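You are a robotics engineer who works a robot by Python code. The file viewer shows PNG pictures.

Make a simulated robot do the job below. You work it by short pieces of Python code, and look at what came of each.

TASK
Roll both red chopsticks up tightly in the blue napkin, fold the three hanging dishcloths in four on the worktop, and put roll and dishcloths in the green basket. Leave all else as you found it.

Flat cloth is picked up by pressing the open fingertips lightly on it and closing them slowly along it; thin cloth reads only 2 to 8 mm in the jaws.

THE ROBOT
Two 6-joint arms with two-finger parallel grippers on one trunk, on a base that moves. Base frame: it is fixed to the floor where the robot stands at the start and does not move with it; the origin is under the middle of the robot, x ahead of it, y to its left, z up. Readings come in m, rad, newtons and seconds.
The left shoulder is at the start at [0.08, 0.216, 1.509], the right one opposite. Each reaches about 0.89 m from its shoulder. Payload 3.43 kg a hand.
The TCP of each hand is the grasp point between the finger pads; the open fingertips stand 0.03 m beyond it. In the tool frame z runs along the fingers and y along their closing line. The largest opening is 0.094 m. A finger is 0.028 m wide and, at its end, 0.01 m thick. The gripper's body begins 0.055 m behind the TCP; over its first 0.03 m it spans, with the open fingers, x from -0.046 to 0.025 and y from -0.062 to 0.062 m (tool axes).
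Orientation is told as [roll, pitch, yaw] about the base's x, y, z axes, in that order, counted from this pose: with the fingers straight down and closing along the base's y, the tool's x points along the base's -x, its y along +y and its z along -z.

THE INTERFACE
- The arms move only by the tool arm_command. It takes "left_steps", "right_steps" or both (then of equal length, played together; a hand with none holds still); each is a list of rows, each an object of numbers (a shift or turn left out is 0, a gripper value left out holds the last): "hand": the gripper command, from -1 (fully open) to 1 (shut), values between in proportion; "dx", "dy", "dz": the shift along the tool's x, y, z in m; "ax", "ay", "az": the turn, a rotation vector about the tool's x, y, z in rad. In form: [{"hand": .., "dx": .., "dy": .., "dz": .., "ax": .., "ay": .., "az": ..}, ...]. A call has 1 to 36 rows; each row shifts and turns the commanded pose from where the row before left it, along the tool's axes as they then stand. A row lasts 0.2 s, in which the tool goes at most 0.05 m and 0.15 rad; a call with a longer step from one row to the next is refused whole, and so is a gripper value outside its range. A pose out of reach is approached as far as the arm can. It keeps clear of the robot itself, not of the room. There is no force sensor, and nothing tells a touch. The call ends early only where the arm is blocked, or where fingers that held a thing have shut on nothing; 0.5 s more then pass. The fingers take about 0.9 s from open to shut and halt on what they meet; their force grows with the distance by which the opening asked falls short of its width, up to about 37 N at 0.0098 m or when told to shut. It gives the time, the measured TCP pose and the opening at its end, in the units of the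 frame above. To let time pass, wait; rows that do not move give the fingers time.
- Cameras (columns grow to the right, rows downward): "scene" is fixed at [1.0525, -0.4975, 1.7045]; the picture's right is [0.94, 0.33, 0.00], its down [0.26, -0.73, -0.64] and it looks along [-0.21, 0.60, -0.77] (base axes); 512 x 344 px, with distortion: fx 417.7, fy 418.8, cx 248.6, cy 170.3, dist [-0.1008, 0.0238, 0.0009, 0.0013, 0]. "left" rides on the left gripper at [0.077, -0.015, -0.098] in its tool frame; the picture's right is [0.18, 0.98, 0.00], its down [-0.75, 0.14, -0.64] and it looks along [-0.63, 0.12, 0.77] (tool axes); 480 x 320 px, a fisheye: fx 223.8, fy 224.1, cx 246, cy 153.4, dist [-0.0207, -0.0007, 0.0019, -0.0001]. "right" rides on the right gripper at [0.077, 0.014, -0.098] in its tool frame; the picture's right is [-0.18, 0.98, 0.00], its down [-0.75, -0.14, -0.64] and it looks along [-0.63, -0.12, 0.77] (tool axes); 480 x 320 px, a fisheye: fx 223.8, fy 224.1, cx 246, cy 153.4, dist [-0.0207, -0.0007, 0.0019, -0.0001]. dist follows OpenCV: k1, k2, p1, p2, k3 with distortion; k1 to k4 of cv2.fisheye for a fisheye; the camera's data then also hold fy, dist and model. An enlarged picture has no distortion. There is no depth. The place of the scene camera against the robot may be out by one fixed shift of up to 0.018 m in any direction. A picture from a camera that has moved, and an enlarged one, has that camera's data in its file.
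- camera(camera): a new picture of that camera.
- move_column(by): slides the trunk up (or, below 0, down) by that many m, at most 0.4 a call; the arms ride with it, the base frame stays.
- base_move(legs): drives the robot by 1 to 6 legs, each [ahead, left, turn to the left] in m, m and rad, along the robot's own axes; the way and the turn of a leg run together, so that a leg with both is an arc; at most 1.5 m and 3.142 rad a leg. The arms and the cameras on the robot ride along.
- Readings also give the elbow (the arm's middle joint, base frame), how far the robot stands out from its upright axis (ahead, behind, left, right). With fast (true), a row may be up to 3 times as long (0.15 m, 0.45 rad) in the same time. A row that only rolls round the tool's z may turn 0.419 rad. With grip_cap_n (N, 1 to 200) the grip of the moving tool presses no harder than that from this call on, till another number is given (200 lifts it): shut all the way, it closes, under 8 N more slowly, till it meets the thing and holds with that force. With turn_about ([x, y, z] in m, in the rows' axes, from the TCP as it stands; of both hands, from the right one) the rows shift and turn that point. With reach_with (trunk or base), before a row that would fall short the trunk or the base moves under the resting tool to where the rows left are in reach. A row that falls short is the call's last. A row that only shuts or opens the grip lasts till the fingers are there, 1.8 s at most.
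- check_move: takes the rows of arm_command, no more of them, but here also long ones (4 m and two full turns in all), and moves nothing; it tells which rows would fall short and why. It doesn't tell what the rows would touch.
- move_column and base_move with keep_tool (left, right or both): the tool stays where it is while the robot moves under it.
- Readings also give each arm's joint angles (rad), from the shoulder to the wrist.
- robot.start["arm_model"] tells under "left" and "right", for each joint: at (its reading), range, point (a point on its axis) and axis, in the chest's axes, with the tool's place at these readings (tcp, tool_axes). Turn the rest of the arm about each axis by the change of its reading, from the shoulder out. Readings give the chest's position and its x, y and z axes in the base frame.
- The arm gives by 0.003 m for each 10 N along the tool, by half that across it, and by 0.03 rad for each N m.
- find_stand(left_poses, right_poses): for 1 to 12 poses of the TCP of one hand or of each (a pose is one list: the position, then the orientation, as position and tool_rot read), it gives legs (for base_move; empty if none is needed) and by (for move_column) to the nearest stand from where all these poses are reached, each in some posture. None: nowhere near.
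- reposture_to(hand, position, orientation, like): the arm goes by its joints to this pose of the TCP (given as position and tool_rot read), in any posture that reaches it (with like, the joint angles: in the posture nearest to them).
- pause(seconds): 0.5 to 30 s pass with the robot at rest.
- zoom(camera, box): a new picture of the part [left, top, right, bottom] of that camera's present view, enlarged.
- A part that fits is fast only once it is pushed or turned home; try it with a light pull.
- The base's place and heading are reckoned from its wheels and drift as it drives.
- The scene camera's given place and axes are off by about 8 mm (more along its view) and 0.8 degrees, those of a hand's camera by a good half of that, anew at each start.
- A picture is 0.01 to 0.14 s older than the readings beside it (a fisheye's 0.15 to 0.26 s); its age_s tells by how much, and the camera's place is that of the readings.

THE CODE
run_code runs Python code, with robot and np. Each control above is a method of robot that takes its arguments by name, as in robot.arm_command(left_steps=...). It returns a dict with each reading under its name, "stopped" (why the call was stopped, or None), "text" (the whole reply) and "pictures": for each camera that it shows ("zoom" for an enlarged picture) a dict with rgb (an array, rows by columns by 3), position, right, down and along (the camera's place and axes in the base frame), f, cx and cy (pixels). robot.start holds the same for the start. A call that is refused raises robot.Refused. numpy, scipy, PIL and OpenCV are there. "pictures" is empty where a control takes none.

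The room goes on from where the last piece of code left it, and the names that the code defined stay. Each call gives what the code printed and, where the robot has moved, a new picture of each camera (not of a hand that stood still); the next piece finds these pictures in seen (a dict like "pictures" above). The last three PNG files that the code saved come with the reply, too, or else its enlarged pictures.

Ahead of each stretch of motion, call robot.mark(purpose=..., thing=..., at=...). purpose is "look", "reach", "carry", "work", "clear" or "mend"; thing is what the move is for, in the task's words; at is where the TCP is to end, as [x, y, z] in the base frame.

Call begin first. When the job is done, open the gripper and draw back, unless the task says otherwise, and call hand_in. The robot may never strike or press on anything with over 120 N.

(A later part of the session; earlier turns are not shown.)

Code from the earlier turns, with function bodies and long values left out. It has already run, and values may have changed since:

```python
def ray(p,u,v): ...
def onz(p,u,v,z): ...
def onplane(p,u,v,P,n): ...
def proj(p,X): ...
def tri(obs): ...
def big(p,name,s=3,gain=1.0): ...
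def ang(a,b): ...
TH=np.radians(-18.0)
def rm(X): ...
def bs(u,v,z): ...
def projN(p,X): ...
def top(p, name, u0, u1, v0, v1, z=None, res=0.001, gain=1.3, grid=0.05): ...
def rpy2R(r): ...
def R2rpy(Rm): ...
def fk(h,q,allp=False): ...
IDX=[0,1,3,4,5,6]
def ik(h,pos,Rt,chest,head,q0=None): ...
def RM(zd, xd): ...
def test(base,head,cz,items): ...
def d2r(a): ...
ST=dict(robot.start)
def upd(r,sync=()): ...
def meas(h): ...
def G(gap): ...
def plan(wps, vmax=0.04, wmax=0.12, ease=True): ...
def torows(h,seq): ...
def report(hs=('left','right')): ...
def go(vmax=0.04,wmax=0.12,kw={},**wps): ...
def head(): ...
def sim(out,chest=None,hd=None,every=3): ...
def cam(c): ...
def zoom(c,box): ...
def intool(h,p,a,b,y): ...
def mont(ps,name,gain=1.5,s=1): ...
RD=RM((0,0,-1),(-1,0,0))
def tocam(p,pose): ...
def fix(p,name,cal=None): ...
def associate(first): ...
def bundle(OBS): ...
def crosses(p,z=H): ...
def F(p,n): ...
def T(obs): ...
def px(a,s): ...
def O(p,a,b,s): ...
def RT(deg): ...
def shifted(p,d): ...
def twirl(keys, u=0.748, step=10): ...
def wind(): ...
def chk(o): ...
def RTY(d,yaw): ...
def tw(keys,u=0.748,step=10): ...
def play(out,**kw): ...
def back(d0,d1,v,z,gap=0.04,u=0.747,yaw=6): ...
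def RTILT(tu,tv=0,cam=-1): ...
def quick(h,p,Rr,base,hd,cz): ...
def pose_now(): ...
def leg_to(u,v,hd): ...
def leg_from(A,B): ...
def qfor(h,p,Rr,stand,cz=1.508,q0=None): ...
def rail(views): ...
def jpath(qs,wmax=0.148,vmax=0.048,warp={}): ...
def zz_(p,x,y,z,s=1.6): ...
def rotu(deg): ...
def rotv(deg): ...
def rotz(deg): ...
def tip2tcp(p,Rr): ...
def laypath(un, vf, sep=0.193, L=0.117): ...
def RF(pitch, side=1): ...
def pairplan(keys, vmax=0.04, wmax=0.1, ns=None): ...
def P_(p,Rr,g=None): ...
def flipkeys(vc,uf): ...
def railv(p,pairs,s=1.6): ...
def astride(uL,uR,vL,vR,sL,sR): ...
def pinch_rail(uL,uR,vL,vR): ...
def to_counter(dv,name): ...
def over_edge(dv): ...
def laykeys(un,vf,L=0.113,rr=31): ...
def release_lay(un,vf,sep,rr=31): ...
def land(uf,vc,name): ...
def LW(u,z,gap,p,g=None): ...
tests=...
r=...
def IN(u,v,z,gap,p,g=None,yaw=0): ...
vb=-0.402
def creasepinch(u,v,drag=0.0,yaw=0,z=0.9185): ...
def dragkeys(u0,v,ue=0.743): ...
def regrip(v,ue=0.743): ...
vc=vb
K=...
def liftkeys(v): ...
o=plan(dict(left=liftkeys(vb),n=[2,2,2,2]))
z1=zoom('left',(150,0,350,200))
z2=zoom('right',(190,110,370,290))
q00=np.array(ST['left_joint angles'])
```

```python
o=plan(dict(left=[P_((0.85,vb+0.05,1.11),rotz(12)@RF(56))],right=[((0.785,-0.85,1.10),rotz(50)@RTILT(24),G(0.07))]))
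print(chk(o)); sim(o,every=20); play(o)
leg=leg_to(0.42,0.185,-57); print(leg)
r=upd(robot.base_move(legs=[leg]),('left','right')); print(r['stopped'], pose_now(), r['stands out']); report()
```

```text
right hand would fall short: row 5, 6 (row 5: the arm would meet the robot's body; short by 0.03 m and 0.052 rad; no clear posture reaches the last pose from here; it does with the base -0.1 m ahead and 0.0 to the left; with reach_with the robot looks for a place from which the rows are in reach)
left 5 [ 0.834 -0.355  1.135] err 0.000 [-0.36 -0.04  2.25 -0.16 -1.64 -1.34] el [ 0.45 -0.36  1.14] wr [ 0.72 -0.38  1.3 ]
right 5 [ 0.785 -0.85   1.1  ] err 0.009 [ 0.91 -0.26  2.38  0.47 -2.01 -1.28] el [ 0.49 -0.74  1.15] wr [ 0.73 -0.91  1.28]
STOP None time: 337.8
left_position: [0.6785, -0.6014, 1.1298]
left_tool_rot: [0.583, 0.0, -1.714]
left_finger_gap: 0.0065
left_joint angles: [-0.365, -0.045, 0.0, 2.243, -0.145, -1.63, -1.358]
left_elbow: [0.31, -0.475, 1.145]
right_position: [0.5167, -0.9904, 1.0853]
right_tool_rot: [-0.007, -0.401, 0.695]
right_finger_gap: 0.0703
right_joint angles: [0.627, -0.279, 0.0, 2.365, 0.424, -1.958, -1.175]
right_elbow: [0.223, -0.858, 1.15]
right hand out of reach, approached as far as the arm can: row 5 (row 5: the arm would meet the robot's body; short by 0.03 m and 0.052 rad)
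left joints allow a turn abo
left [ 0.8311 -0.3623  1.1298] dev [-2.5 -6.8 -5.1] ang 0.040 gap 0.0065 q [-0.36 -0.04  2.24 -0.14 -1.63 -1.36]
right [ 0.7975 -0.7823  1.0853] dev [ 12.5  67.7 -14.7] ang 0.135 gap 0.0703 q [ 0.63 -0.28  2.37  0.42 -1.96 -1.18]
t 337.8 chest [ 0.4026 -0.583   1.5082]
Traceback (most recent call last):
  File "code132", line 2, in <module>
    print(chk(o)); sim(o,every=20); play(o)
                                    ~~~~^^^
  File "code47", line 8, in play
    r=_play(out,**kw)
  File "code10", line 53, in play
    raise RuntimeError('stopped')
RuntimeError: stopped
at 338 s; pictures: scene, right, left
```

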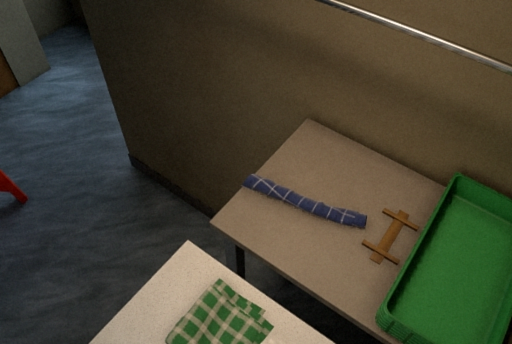

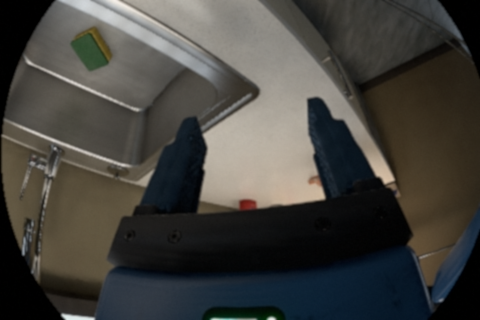

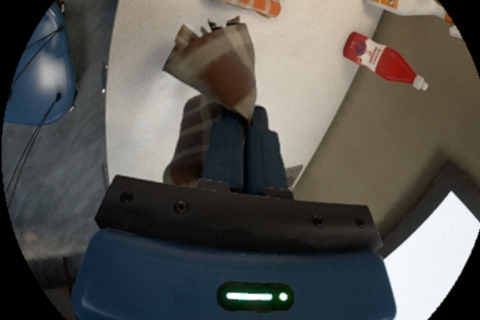

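```python
def run(o,**kw):
    t=chk(o)
    if 'every row is in reach' not in t: print(t); sim(o); raise RuntimeError('not run')
    return play(o,**kw)
leg=leg_to(0.42,0.185,-57); print(leg)
r=upd(robot.base_move(legs=[leg]),('left','right')); print(r['stopped'], pose_now(), r['stands out']); report()
l=cam('left'); L7=F(l,'left')
mont([l,cam('right')],'a.png',1.2,1.5)
```

```text
[-0.27388479751708505, 0.7772268291854644, -1.2679969389957473]
None (np.float64(0.4329662746330478), np.float64(0.1757981087224211), np.float64(-57.28665428019018)) [0.5, 0.41, 0.37, 0.41]
left [ 0.7686 -0.1722  1.1299] dev [0. 0. 0.] ang 0.000 gap 0.0065 q [-0.36 -0.04  2.24 -0.14 -1.63 -1.36]
right [ 0.3562 -0.2618  1.0855] dev [0. 0. 0.] ang 0.000 gap 0.0703 q [ 0.63 -0.28  2.37  0.42 -1.96 -1.18]
t 344.5 chest [0.4329 0.1742 1.5082]
at 345 s; pictures: scene, right, left, a.png
```

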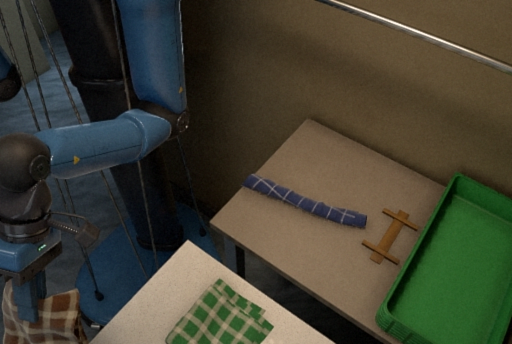

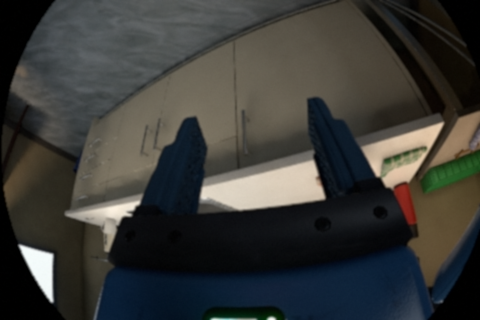

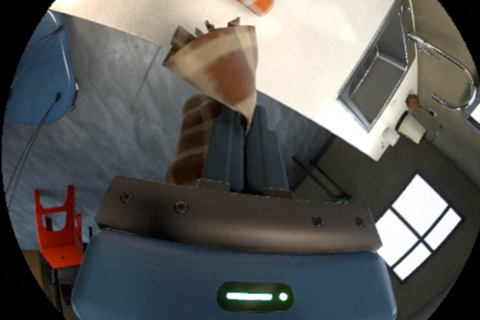

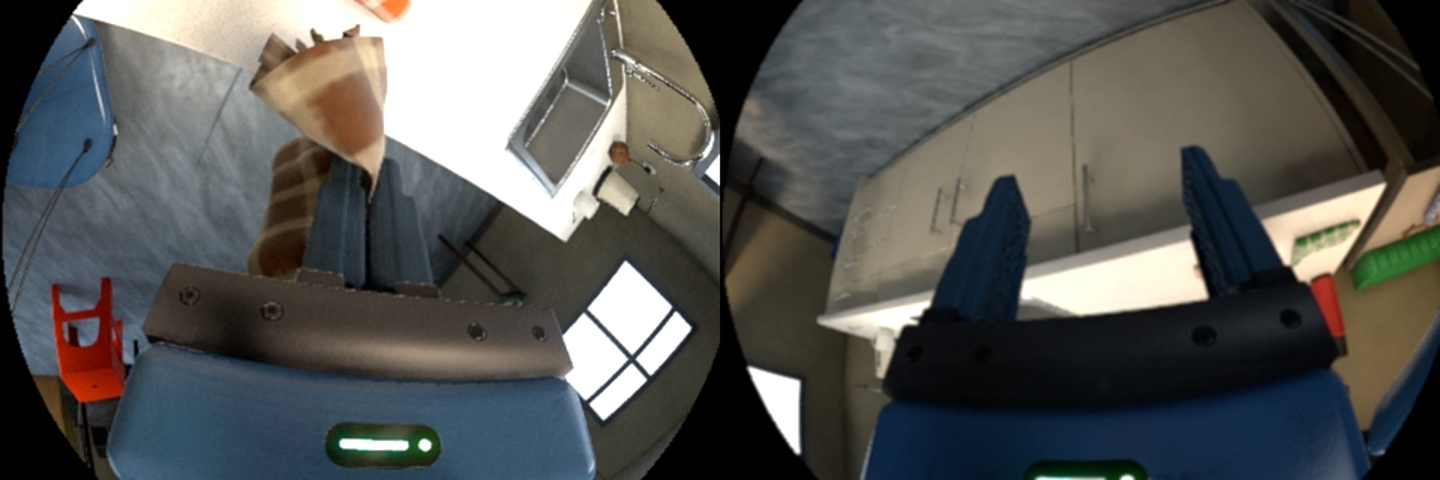

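```python
o=plan(dict(left=[P_((0.93,-0.10,1.11),rotz(-42)@RF(56)),P_((1.10,0.07,1.115),rotz(-18)@RF(55)),P_((1.22,0.235,1.118),rotz(-4)@RF(55)),P_((1.285,0.295,1.118),RF(55))],n=[0,0,0,3]),vmax=0.046)
sim(o,every=4); run(o)
l=cam('left'); L8=F(l,'left')
sc=cam('scene'); zs=zoom('scene',(340,120,512,344))
mont([l,zs],'a.png',1.4,1.5)
mont([top(L8,None,1.02,1.44,0.12,0.66,0.912,gain=1.4),top(L8,None,1.02,1.44,0.12,0.66,0.982,gain=1.4)],'b.png',1,1.4)
```

```text
left 3 [ 0.918 -0.089  1.135] err 0.000 [ 0.07 -0.06  2.27 -0.11 -1.63 -1.41] el [0.67 0.21 1.14] wr [ 0.83 -0.01  1.3 ]
left 7 [1.028 0.021 1.138] err 0.000 [ 0.48 -0.02  2.23 -0.04 -1.61 -1.52] el [0.68 0.21 1.15] wr [0.92 0.07 1.31]
left 11 [1.131 0.14  1.141] err 0.000 [ 0.84  0.13  2.06  0.03 -1.58 -1.62] el [0.74 0.21 1.15] wr [1.02 0.16 1.31]
left 15 [1.224 0.256 1.143] err 0.000 [ 1.08  0.35  1.75  0.07 -1.5  -1.68] el [0.82 0.24 1.18] wr [1.11 0.26 1.31]
left 17 [1.268 0.295 1.143] err 0.000 [ 1.14  0.47  1.56  0.08 -1.43 -1.7 ] el [0.85 0.25 1.2 ] wr [1.15 0.29 1.31]
left [1.2673 0.2953 1.1433] dev [-0.5  0.3  0.7] ang 0.005 gap 0.0065 q [ 1.15  0.47  1.57  0.09 -1.43 -1.71]
t 349.1 chest [0.4326 0.1738 1.5082]
at 349 s; pictures: scene, left, a.png, b.png
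```

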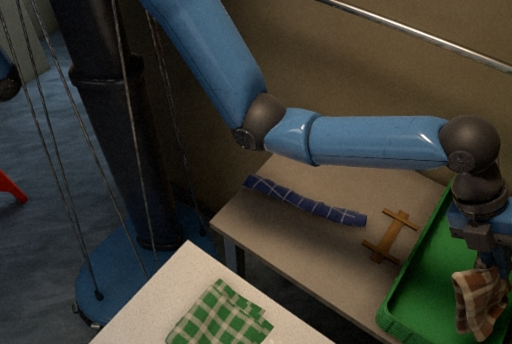

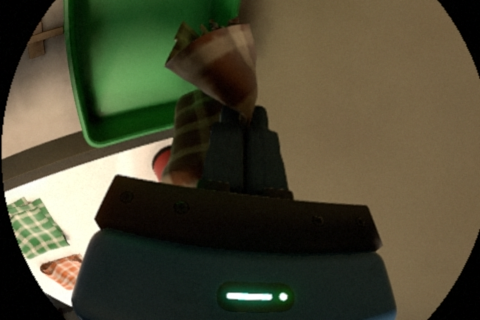

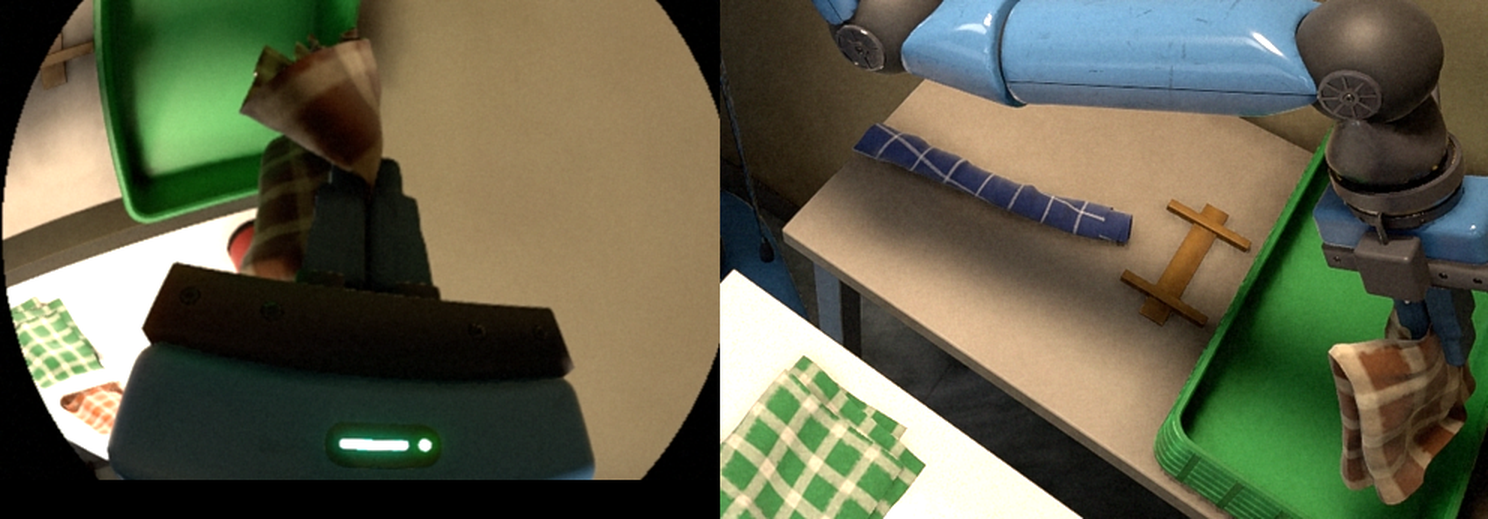

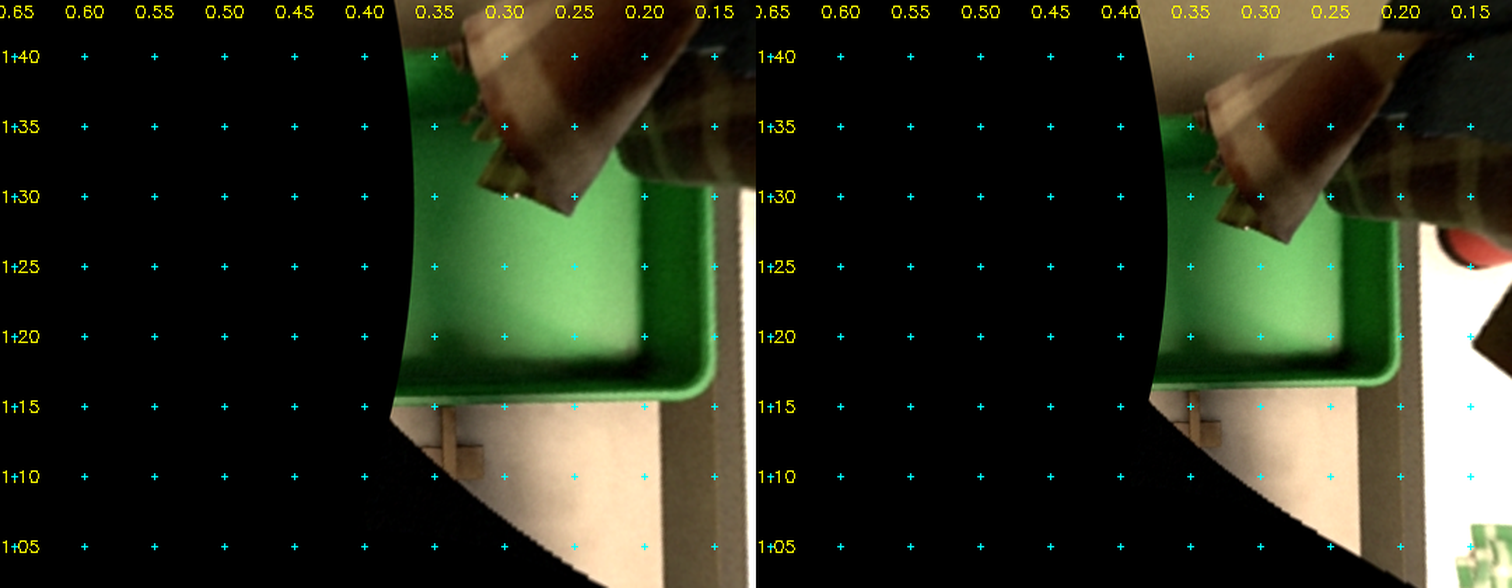

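```python
v1=0.301
o=plan(dict(left=[P_((1.303,v1,1.062),RF(55)),P_((1.325,v1,1.04),RF(54)),P_((1.346,v1,1.03),RF(53))],n=[2,2,2])); run(o)
l=cam('left'); zl=zoom('left',(100,0,340,200)); zs=zoom('scene',(392,214,512,344))
mont([zl,zs],'a.png',1.8,1.5)
```

```text
left [1.3272 0.3009 1.0549] dev [-0.8 -0.1  0.9] ang 0.003 gap 0.0065 q [ 1.15  0.59  1.07  0.1  -1.02 -1.74]
t 352.5 chest [0.4326 0.1736 1.5082]
at 353 s; pictures: scene, left, a.png
```

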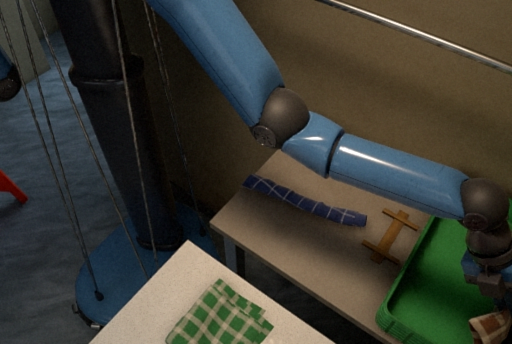

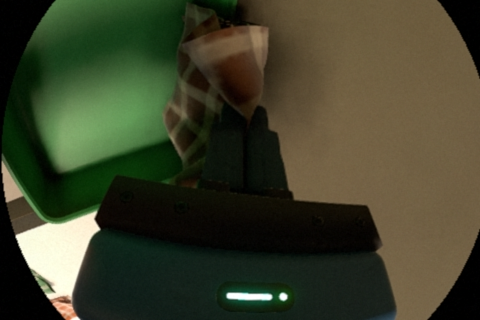

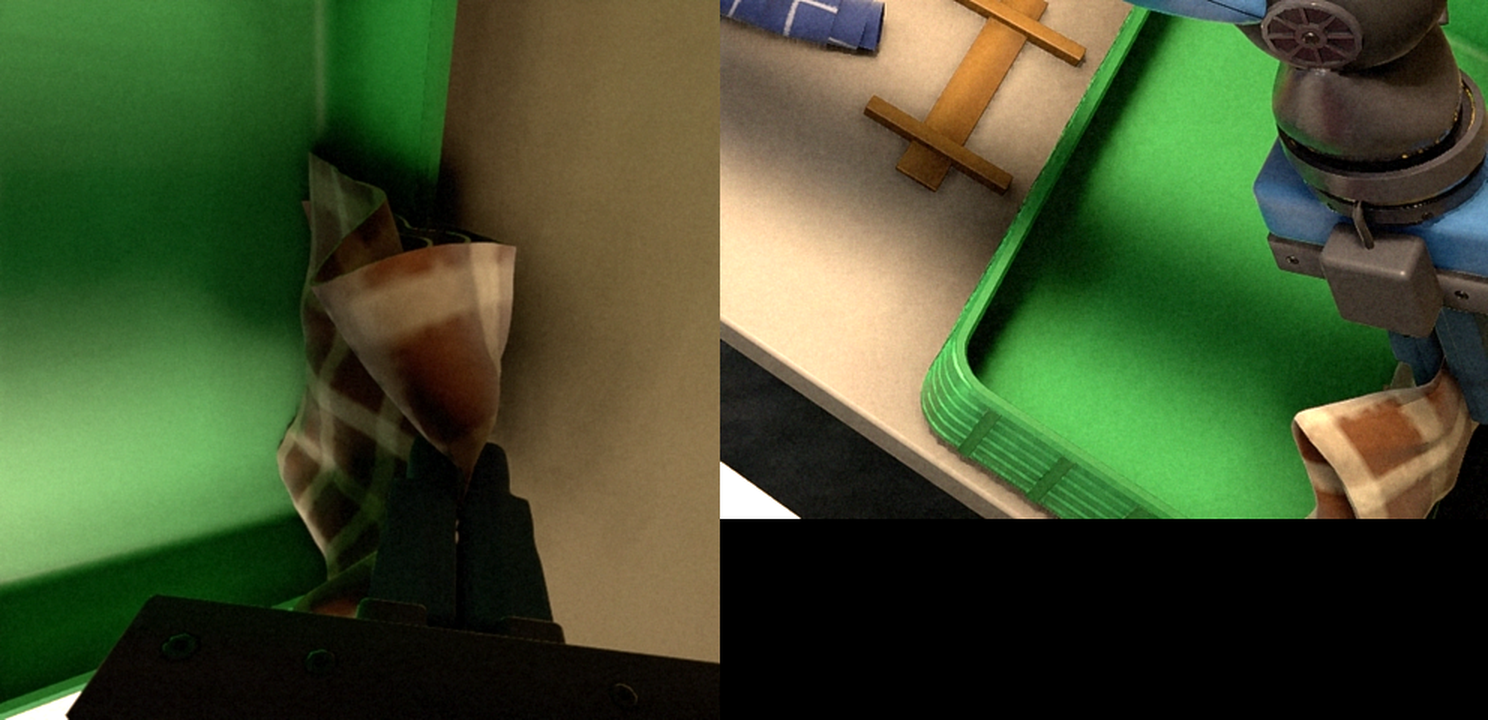

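```python
def basketkeys(v,zf=0.912,ue=1.246):
    d=zf-0.912
    return [P_((1.331,v,1.016+d),RF(54)),P_((1.300,v,0.999+d),RF(59)),P_((1.272,v,0.975+d),RF(67)),P_((1.253,v,0.949+d),RF(75)),P_((ue,v,0.928+d),RF(80))]
o=plan(dict(left=basketkeys(v1),n=[2,2,2,2,2])); run(o)
l=cam('left'); L9=F(l,'left'); zl=zoom('left',(130,0,400,220)); zs=zoom('scene',(392,214,512,344))
mont([zl,zs],'a.png',1.8,1.5)
```

```text
left [1.2401 0.3009 0.9574] dev [-0.7 -0.1 -0.1] ang 0.006 gap 0.0065 q [ 1.15  0.62  0.83  0.02 -1.27 -1.71]
t 355.0 chest [0.4327 0.1736 1.5082]
at 355 s; pictures: scene, left, a.png
```

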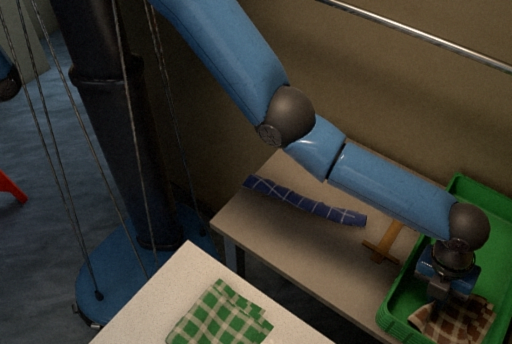

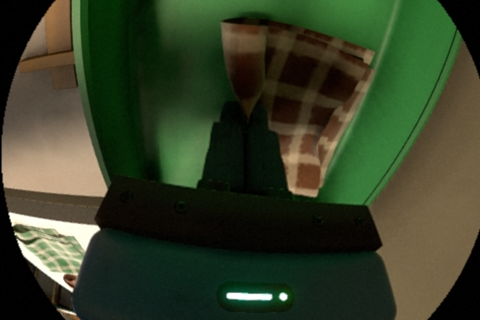

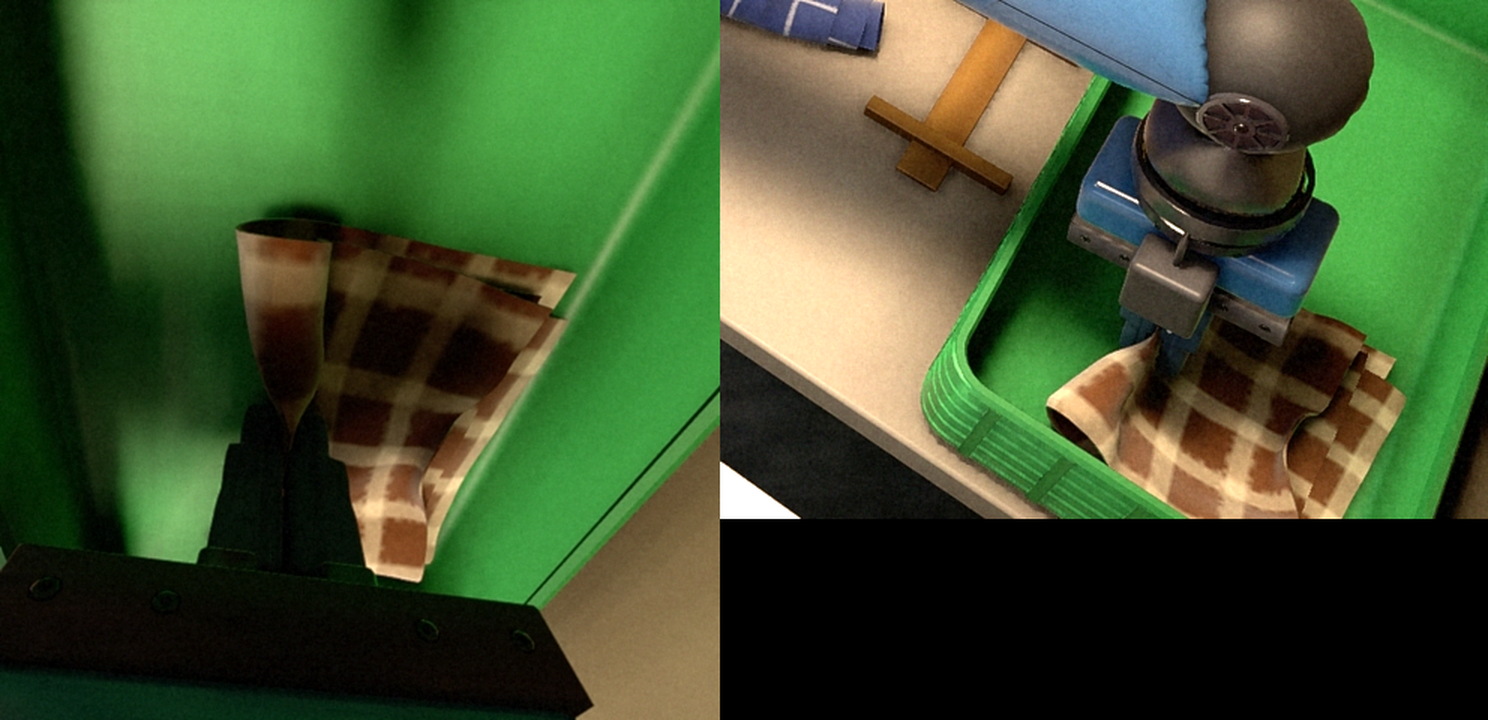

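```python
robot.mark(purpose='clear',thing='brown dishcloth',at=list(bs(1.22,v1,1.06)))
o=plan(dict(left=[P_((1.246,v1,0.922),RF(80),G(0.014)),P_((1.246,v1,0.921),RF(80),G(0.024)),P_((1.246,v1,0.920),RF(80),G(0.034)),P_((1.246,v1,0.920),RF(80)),P_((1.246,v1,0.921),RF(80))],n=[1,1,1,1,1])); run(o)
o=plan(dict(left=[P_((1.243,v1,0.932),RF(80)),P_((1.232,v1,0.950),RF(79)),P_((1.226,v1,0.985),RF(78)),P_((1.215,v1+0.01,1.035),rotz(10)@RF(78))],n=[1,2,1,2])); run(o)
l=cam('left'); L9=F(l,'left'); zl=zoom('left',(130,0,400,220)); zs=zoom('scene',(392,214,512,344))
mont([zl,zs],'a.png',1.8,1.5)
mont([top(L9,None,1.14,1.40,0.18,0.44,0.922,gain=1.8)],'b.png',1,2.5)
```

```text
left [1.2402 0.3008 0.9506] dev [-0.6 -0.2  0.1] ang 0.007 gap 0.0344 q [ 1.15  0.63  0.79  0.02 -1.24 -1.72]
t 356.3 chest [0.4323 0.1736 1.5082]
left [1.2076 0.3104 1.0645] dev [-1.3  0.4  0.2] ang 0.005 gap 0.0344 q [ 1.16  0.48  1.4   0.   -1.67 -1.56]
t 358.0 chest [0.4325 0.1737 1.5082]
at 358 s; pictures: scene, left, a.png, b.png
```

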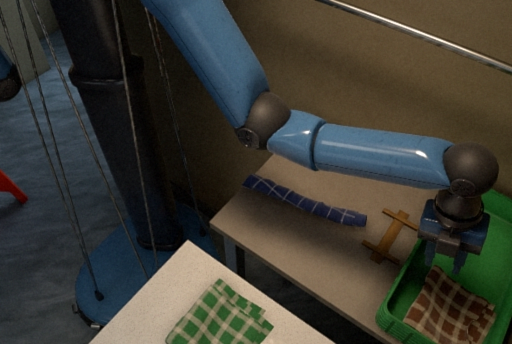

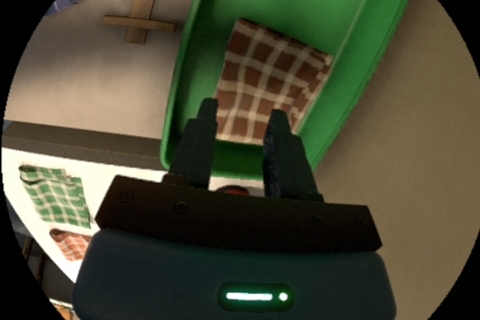

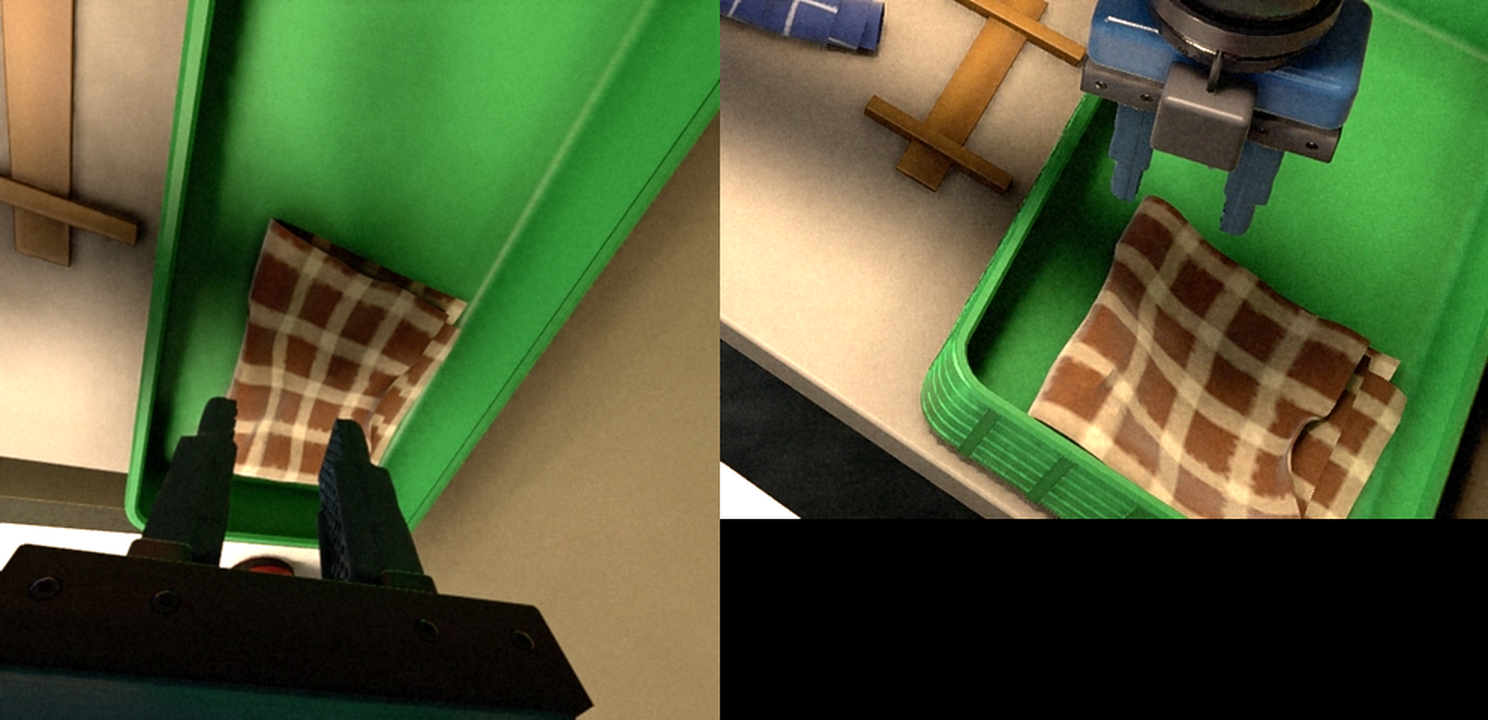

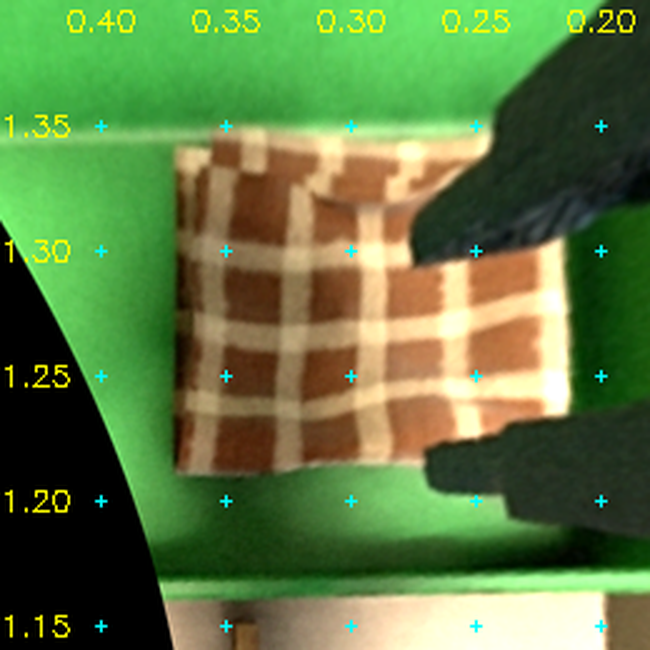

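```python
robot.mark(purpose='reach',thing='napkin roll',at=list(bs(0.907,0.341,0.943)))
o=plan(dict(left=[P_((1.06,0.335,1.02),rotz(-35)@RTILT(8,-6),G(0.055)),P_((0.93,0.342,0.99),rotz(8)@RTILT(5),G(0.062))]),vmax=0.045,wmax=0.14)
sim(o,every=2); run(o)
l=cam('left'); LA=F(l,'left'); zl=zoom('left',(140,0,340,200))
mont([l,zl],'a.png',1.6,1.5)
mont([top(LA,None,0.74,1.12,0.20,0.48,0.926,gain=1.6)],'b.png',1,2.2)
```

```text
left 1 [1.166 0.318 1.06 ] err 0.000 [ 1.2   0.41  1.51  0.04 -1.77 -1.36] el [0.83 0.26 1.19] wr [1.14 0.32 1.26]
left 3 [1.123 0.327 1.056] err 0.000 [ 1.26  0.33  1.62  0.09 -1.87 -1.17] el [0.8  0.26 1.18] wr [1.1  0.34 1.26]
left 5 [1.08  0.336 1.052] err 0.000 [ 1.33  0.25  1.72  0.15 -1.94 -0.99] el [0.78 0.26 1.17] wr [1.07 0.36 1.25]
left 7 [1.037 0.34  1.045] err 0.000 [ 1.38  0.14  1.84  0.17 -1.96 -0.79] el [0.74 0.26 1.15] wr [1.02 0.37 1.25]
left 9 [0.993 0.341 1.035] err 0.000 [ 1.4   0.01  1.97  0.11 -1.93 -0.59] el [0.69 0.24 1.15] wr [0.98 0.36 1.24]
left 11 [0.949 0.341 1.025] err 0.000 [ 1.42 -0.13  2.08  0.06 -1.88 -0.38] el [0.65 0.22 1.14] wr [0.93 0.35 1.23]
left 12 [0.927 0.342 1.02 ] err 0.000 [ 1.43 -0.19  2.12  0.03 -1.85 -0.28] el [0.63 0.21 1.15] wr [0.91 0.34 1.22]
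left [0.9271 0.3417 1.0205] dev [-0.3  0.1  0.6] ang 0.002 gap 0.0626 q [ 1.44 -0.19  2.13  0.03 -1.85 -0.29]
t 361.3 chest [0.4329 0.1738 1.5082]
at 361 s; pictures: scene, left, a.png, b.png
```

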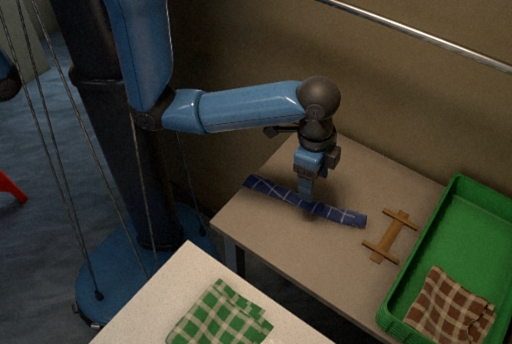

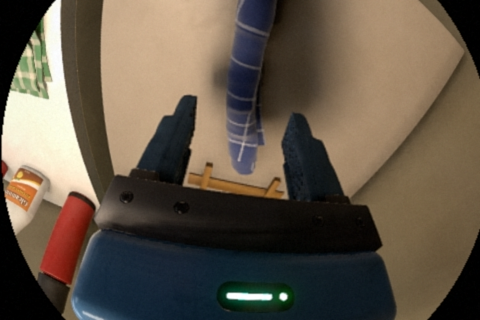

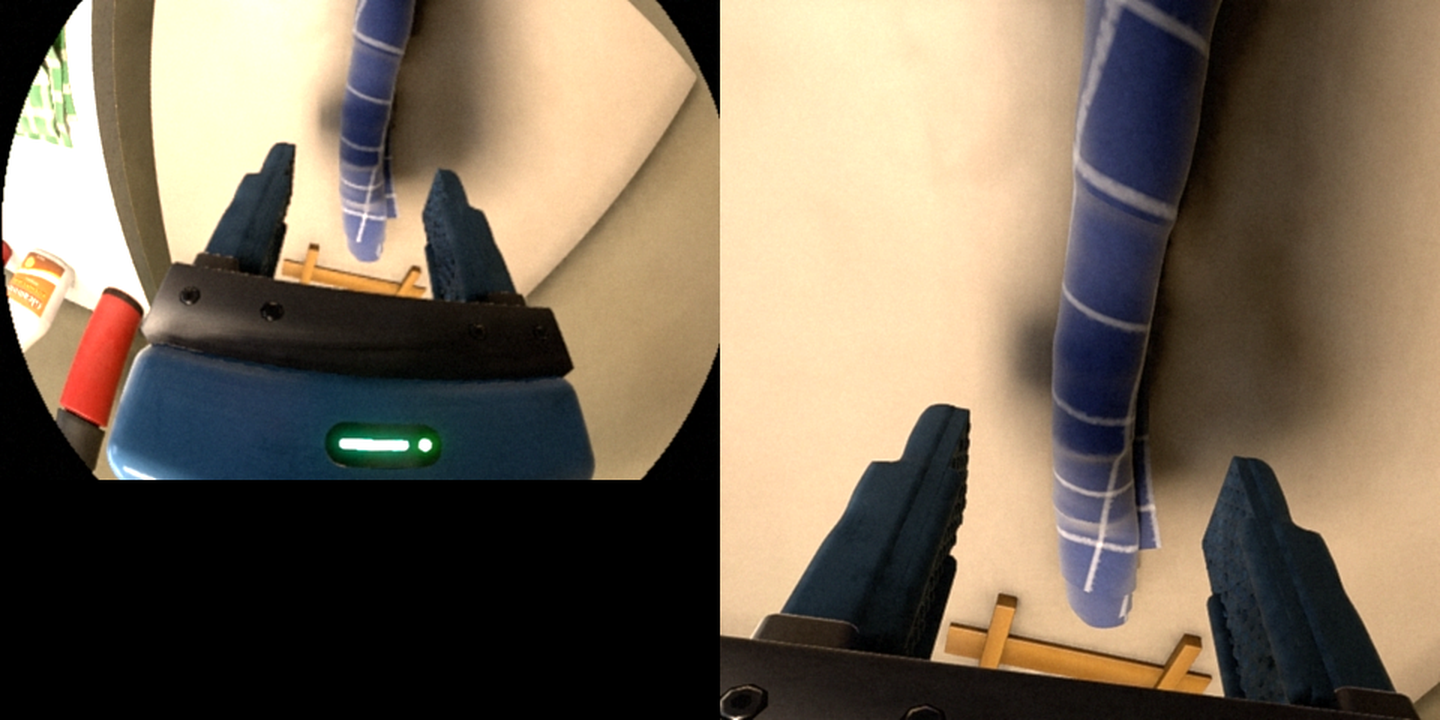

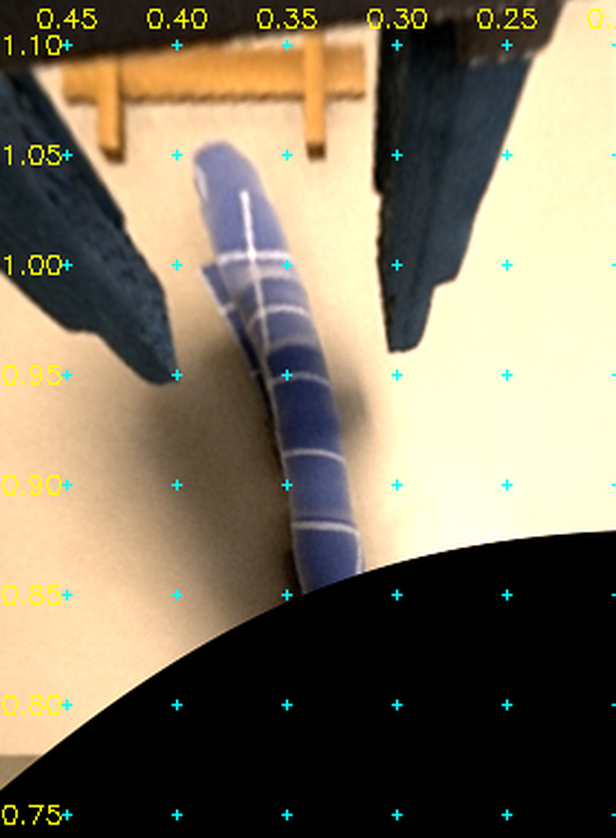

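```python
Rg=rotz(10)@RD; ug,vg=0.920,0.3395
o=plan(dict(left=[P_((ug,vg,0.94),Rg),P_((ug,vg,0.9125),Rg),P_((ug,vg,0.912),Rg,G(0.05)),P_((ug,vg,0.912),Rg,1.0)],n=[2,2,1,1])); run(o,grip_cap_n=18)
l=cam('left'); zl=zoom('left',(140,0,340,200)); zr=zoom('scene',(230,150,380,250))
mont([zl,zr],'a.png',1.7,1.4)
```

```text
left [0.9206 0.3397 0.9425] dev [0.6 0.2 0.5] ang 0.004 gap 0.0113 q [ 1.43 -0.19  1.88  0.   -1.69 -0.25]
t 365.7 chest [0.4319 0.1735 1.5082]
at 366 s; pictures: scene, left, a.png
```

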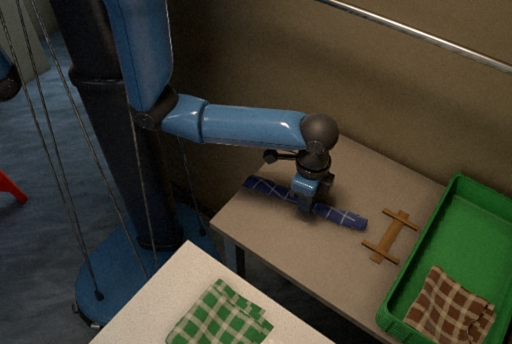

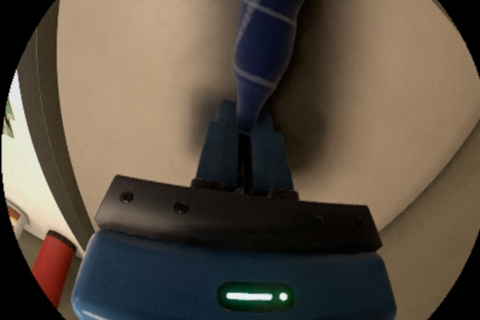

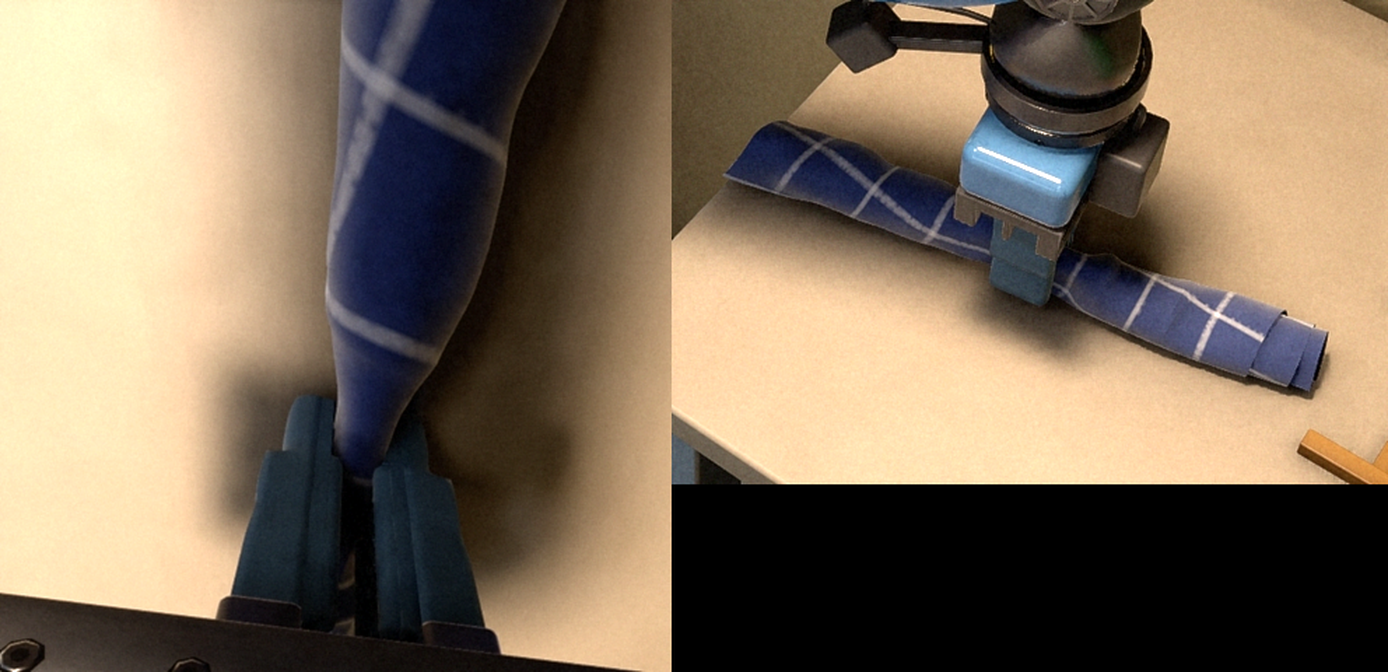

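```python
robot.mark(purpose='carry',thing='napkin roll',at=list(bs(1.197,0.40,0.946)))
o=plan(dict(left=[P_((0.922,0.34,0.935),Rg),P_((0.935,0.342,0.97),rotz(3)@RTILT(1))],n=[2,2])); run(o)
l=cam('left'); zl=zoom('left',(140,0,340,200)); zr=zoom('scene',(230,140,390,250))
mont([zl,zr],'a.png',1.7,1.4)
```

```text
left [0.9346 0.3428 1.0004] dev [0.1 0.8 0.4] ang 0.003 gap 0.0113 q [ 1.42 -0.14  2.02  0.01 -1.86 -0.36]
t 367.0 chest [0.4323 0.1736 1.5082]
at 367 s; pictures: scene, left, a.png
```

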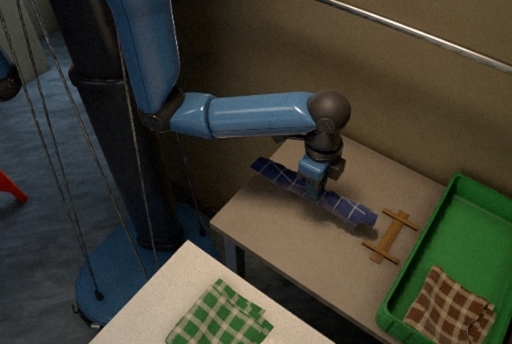

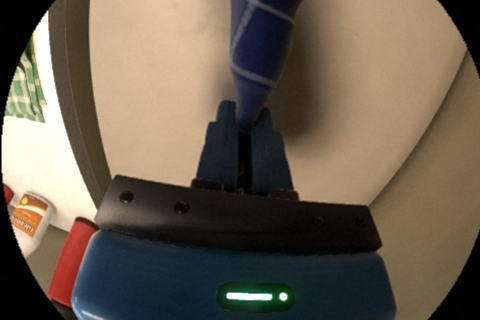

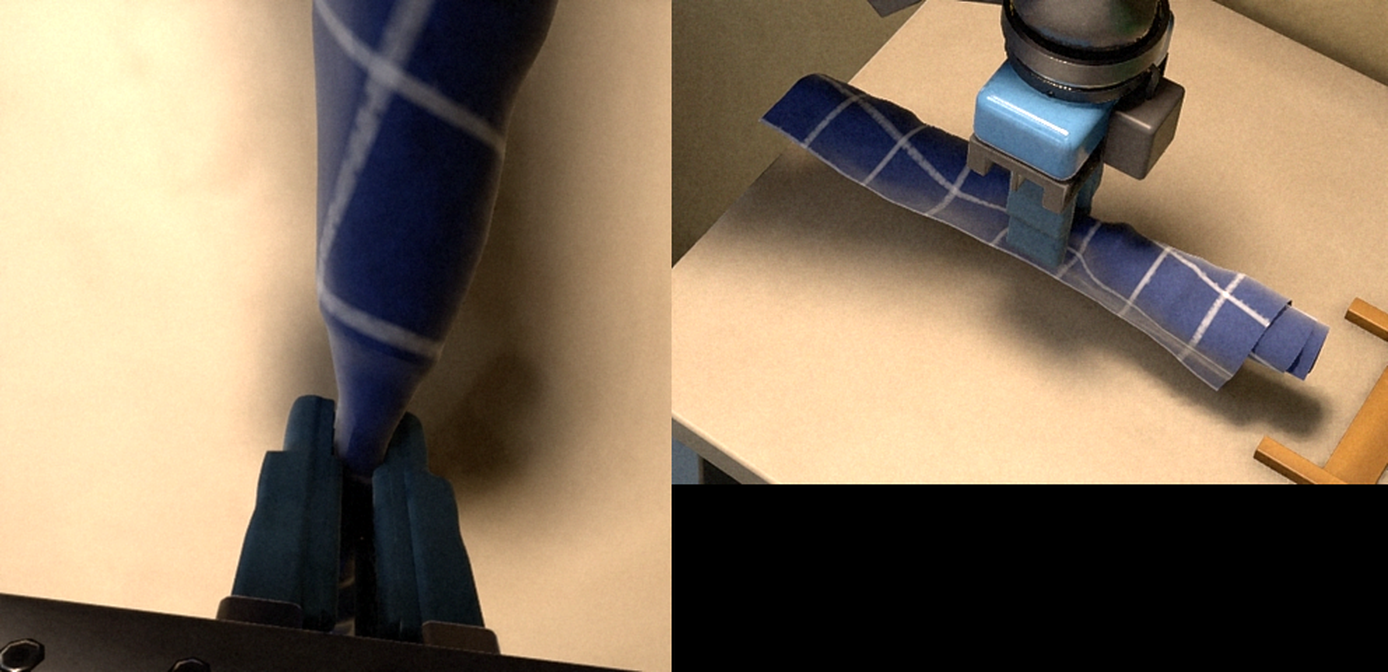

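```python
def RR(p,yaw=-1.0): return rotz(yaw)@RF(p)
o=plan(dict(left=[P_((0.985,0.35,1.005),rotz(-18)@RTILT(5,0)),P_((1.09,0.375,1.03),rotz(38)@RF(80)),P_((1.19,0.395,1.032),RR(74,5)),P_((1.255,0.40,1.015),RR(70)),P_((1.262,0.40,0.985),RR(70))],n=[0,0,0,2,2]),vmax=0.04,wmax=0.13)
sim(o,every=2); run(o)
l=cam('left'); LB=F(l,'left'); zl=zoom('left',(140,0,340,200)); zr=zoom('scene',(380,170,512,344))
mont([zl,zr],'a.png',1.7,1.4)
```

```text
left 1 [0.967 0.348 1.023] err 0.000 [ 1.41 -0.06  2.01  0.04 -1.9  -0.58] el [0.67 0.23 1.14] wr [0.95 0.35 1.23]
left 3 [1.003 0.355 1.04 ] err 0.000 [ 1.38  0.03  1.96  0.03 -1.91 -0.8 ] el [0.7  0.24 1.15] wr [0.99 0.35 1.24]
left 5 [1.045 0.363 1.05 ] err 0.000 [ 1.34  0.13  1.87 -0.02 -1.88 -1.01] el [0.74 0.25 1.15] wr [1.02 0.35 1.25]
left 7 [1.086 0.372 1.06 ] err 0.000 [ 1.31  0.22  1.78 -0.06 -1.83 -1.24] el [0.77 0.26 1.16] wr [1.06 0.35 1.26]
left 9 [1.124 0.381 1.06 ] err 0.000 [ 1.32  0.3   1.67 -0.02 -1.75 -1.46] el [0.79 0.27 1.17] wr [1.08 0.36 1.26]
left 11 [1.163 0.39  1.061] err 0.000 [ 1.33  0.38  1.53  0.04 -1.66 -1.69] el [0.82 0.28 1.19] wr [1.11 0.38 1.26]
left 13 [1.213 0.397 1.052] err 0.000 [ 1.34  0.5   1.31  0.09 -1.51 -1.86] el [0.85 0.29 1.21] wr [1.15 0.4  1.25]
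left 15 [1.248 0.4   1.028] err 0.000 [ 1.33  0.59  1.08  0.12 -1.34 -1.93] el [0.88 0.3  1.23] wr [1.18 0.4  1.22]
left 16 [1.252 0.4   1.013] err 0.000 [ 1.33  0.6   1.01  0.12 -1.28 -1.93] el [0.88 0.3  1.23] wr [1.18 0.4  1.21]
left [1.2523 0.4012 1.0136] dev [0.6 1.  0.4] ang 0.007 gap 0.0101 q [ 1.34  0.6   1.01  0.13 -1.28 -1.93]
t 374.4 chest [0.4327 0.1736 1.5082]
at 375 s; pictures: scene, left, a.png
```

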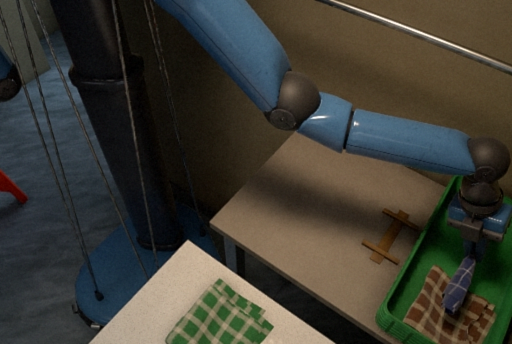

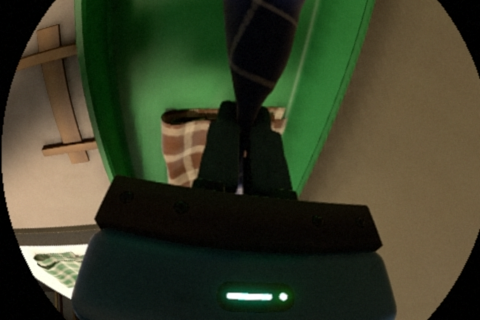

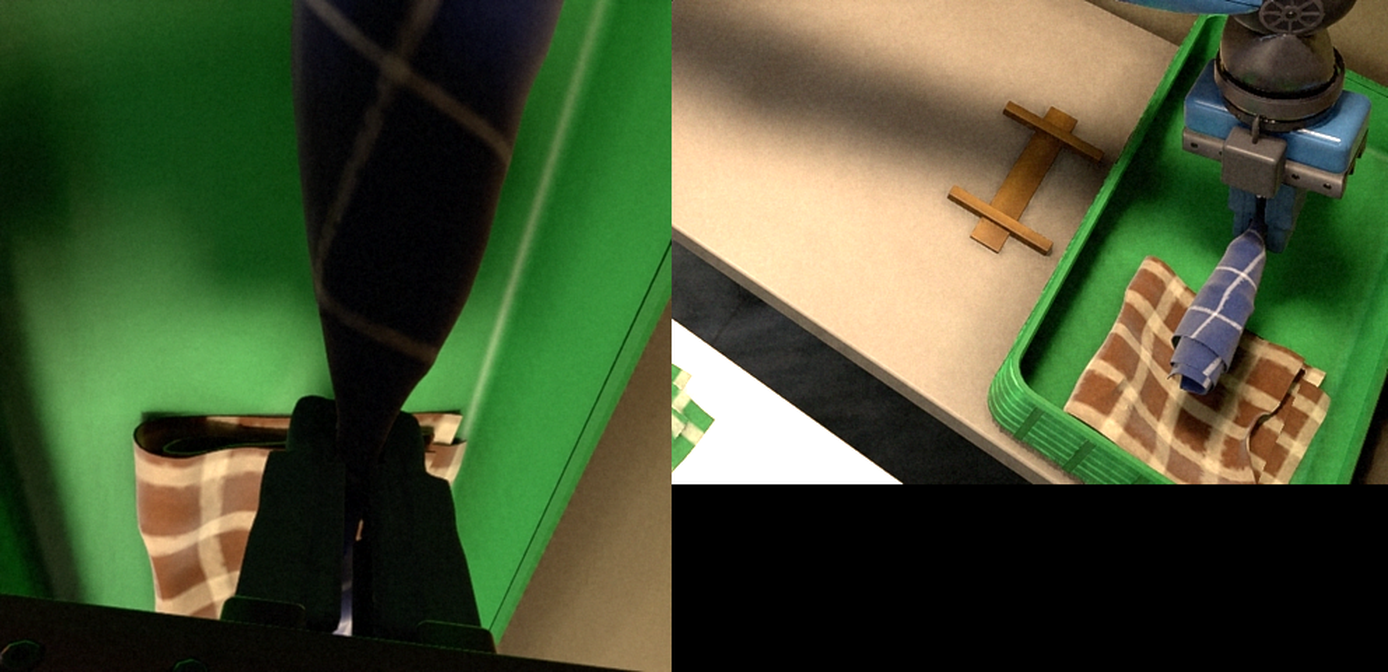

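```python
zr=zoom('scene',(420,240,505,330)); ZR=shifted(F(zr,'scene'),(0.003,0,0)); big(zr,'a.png',2,2.0)
zl=zoom('left',(150,0,400,120)); big(zl,'b.png',2,3.5)
print(zr['rgb'].shape, zl['rgb'].shape)
```

```text
(346, 512, 3) (480, 480, 3)
at 375 s; pictures: a.png, b.png
```

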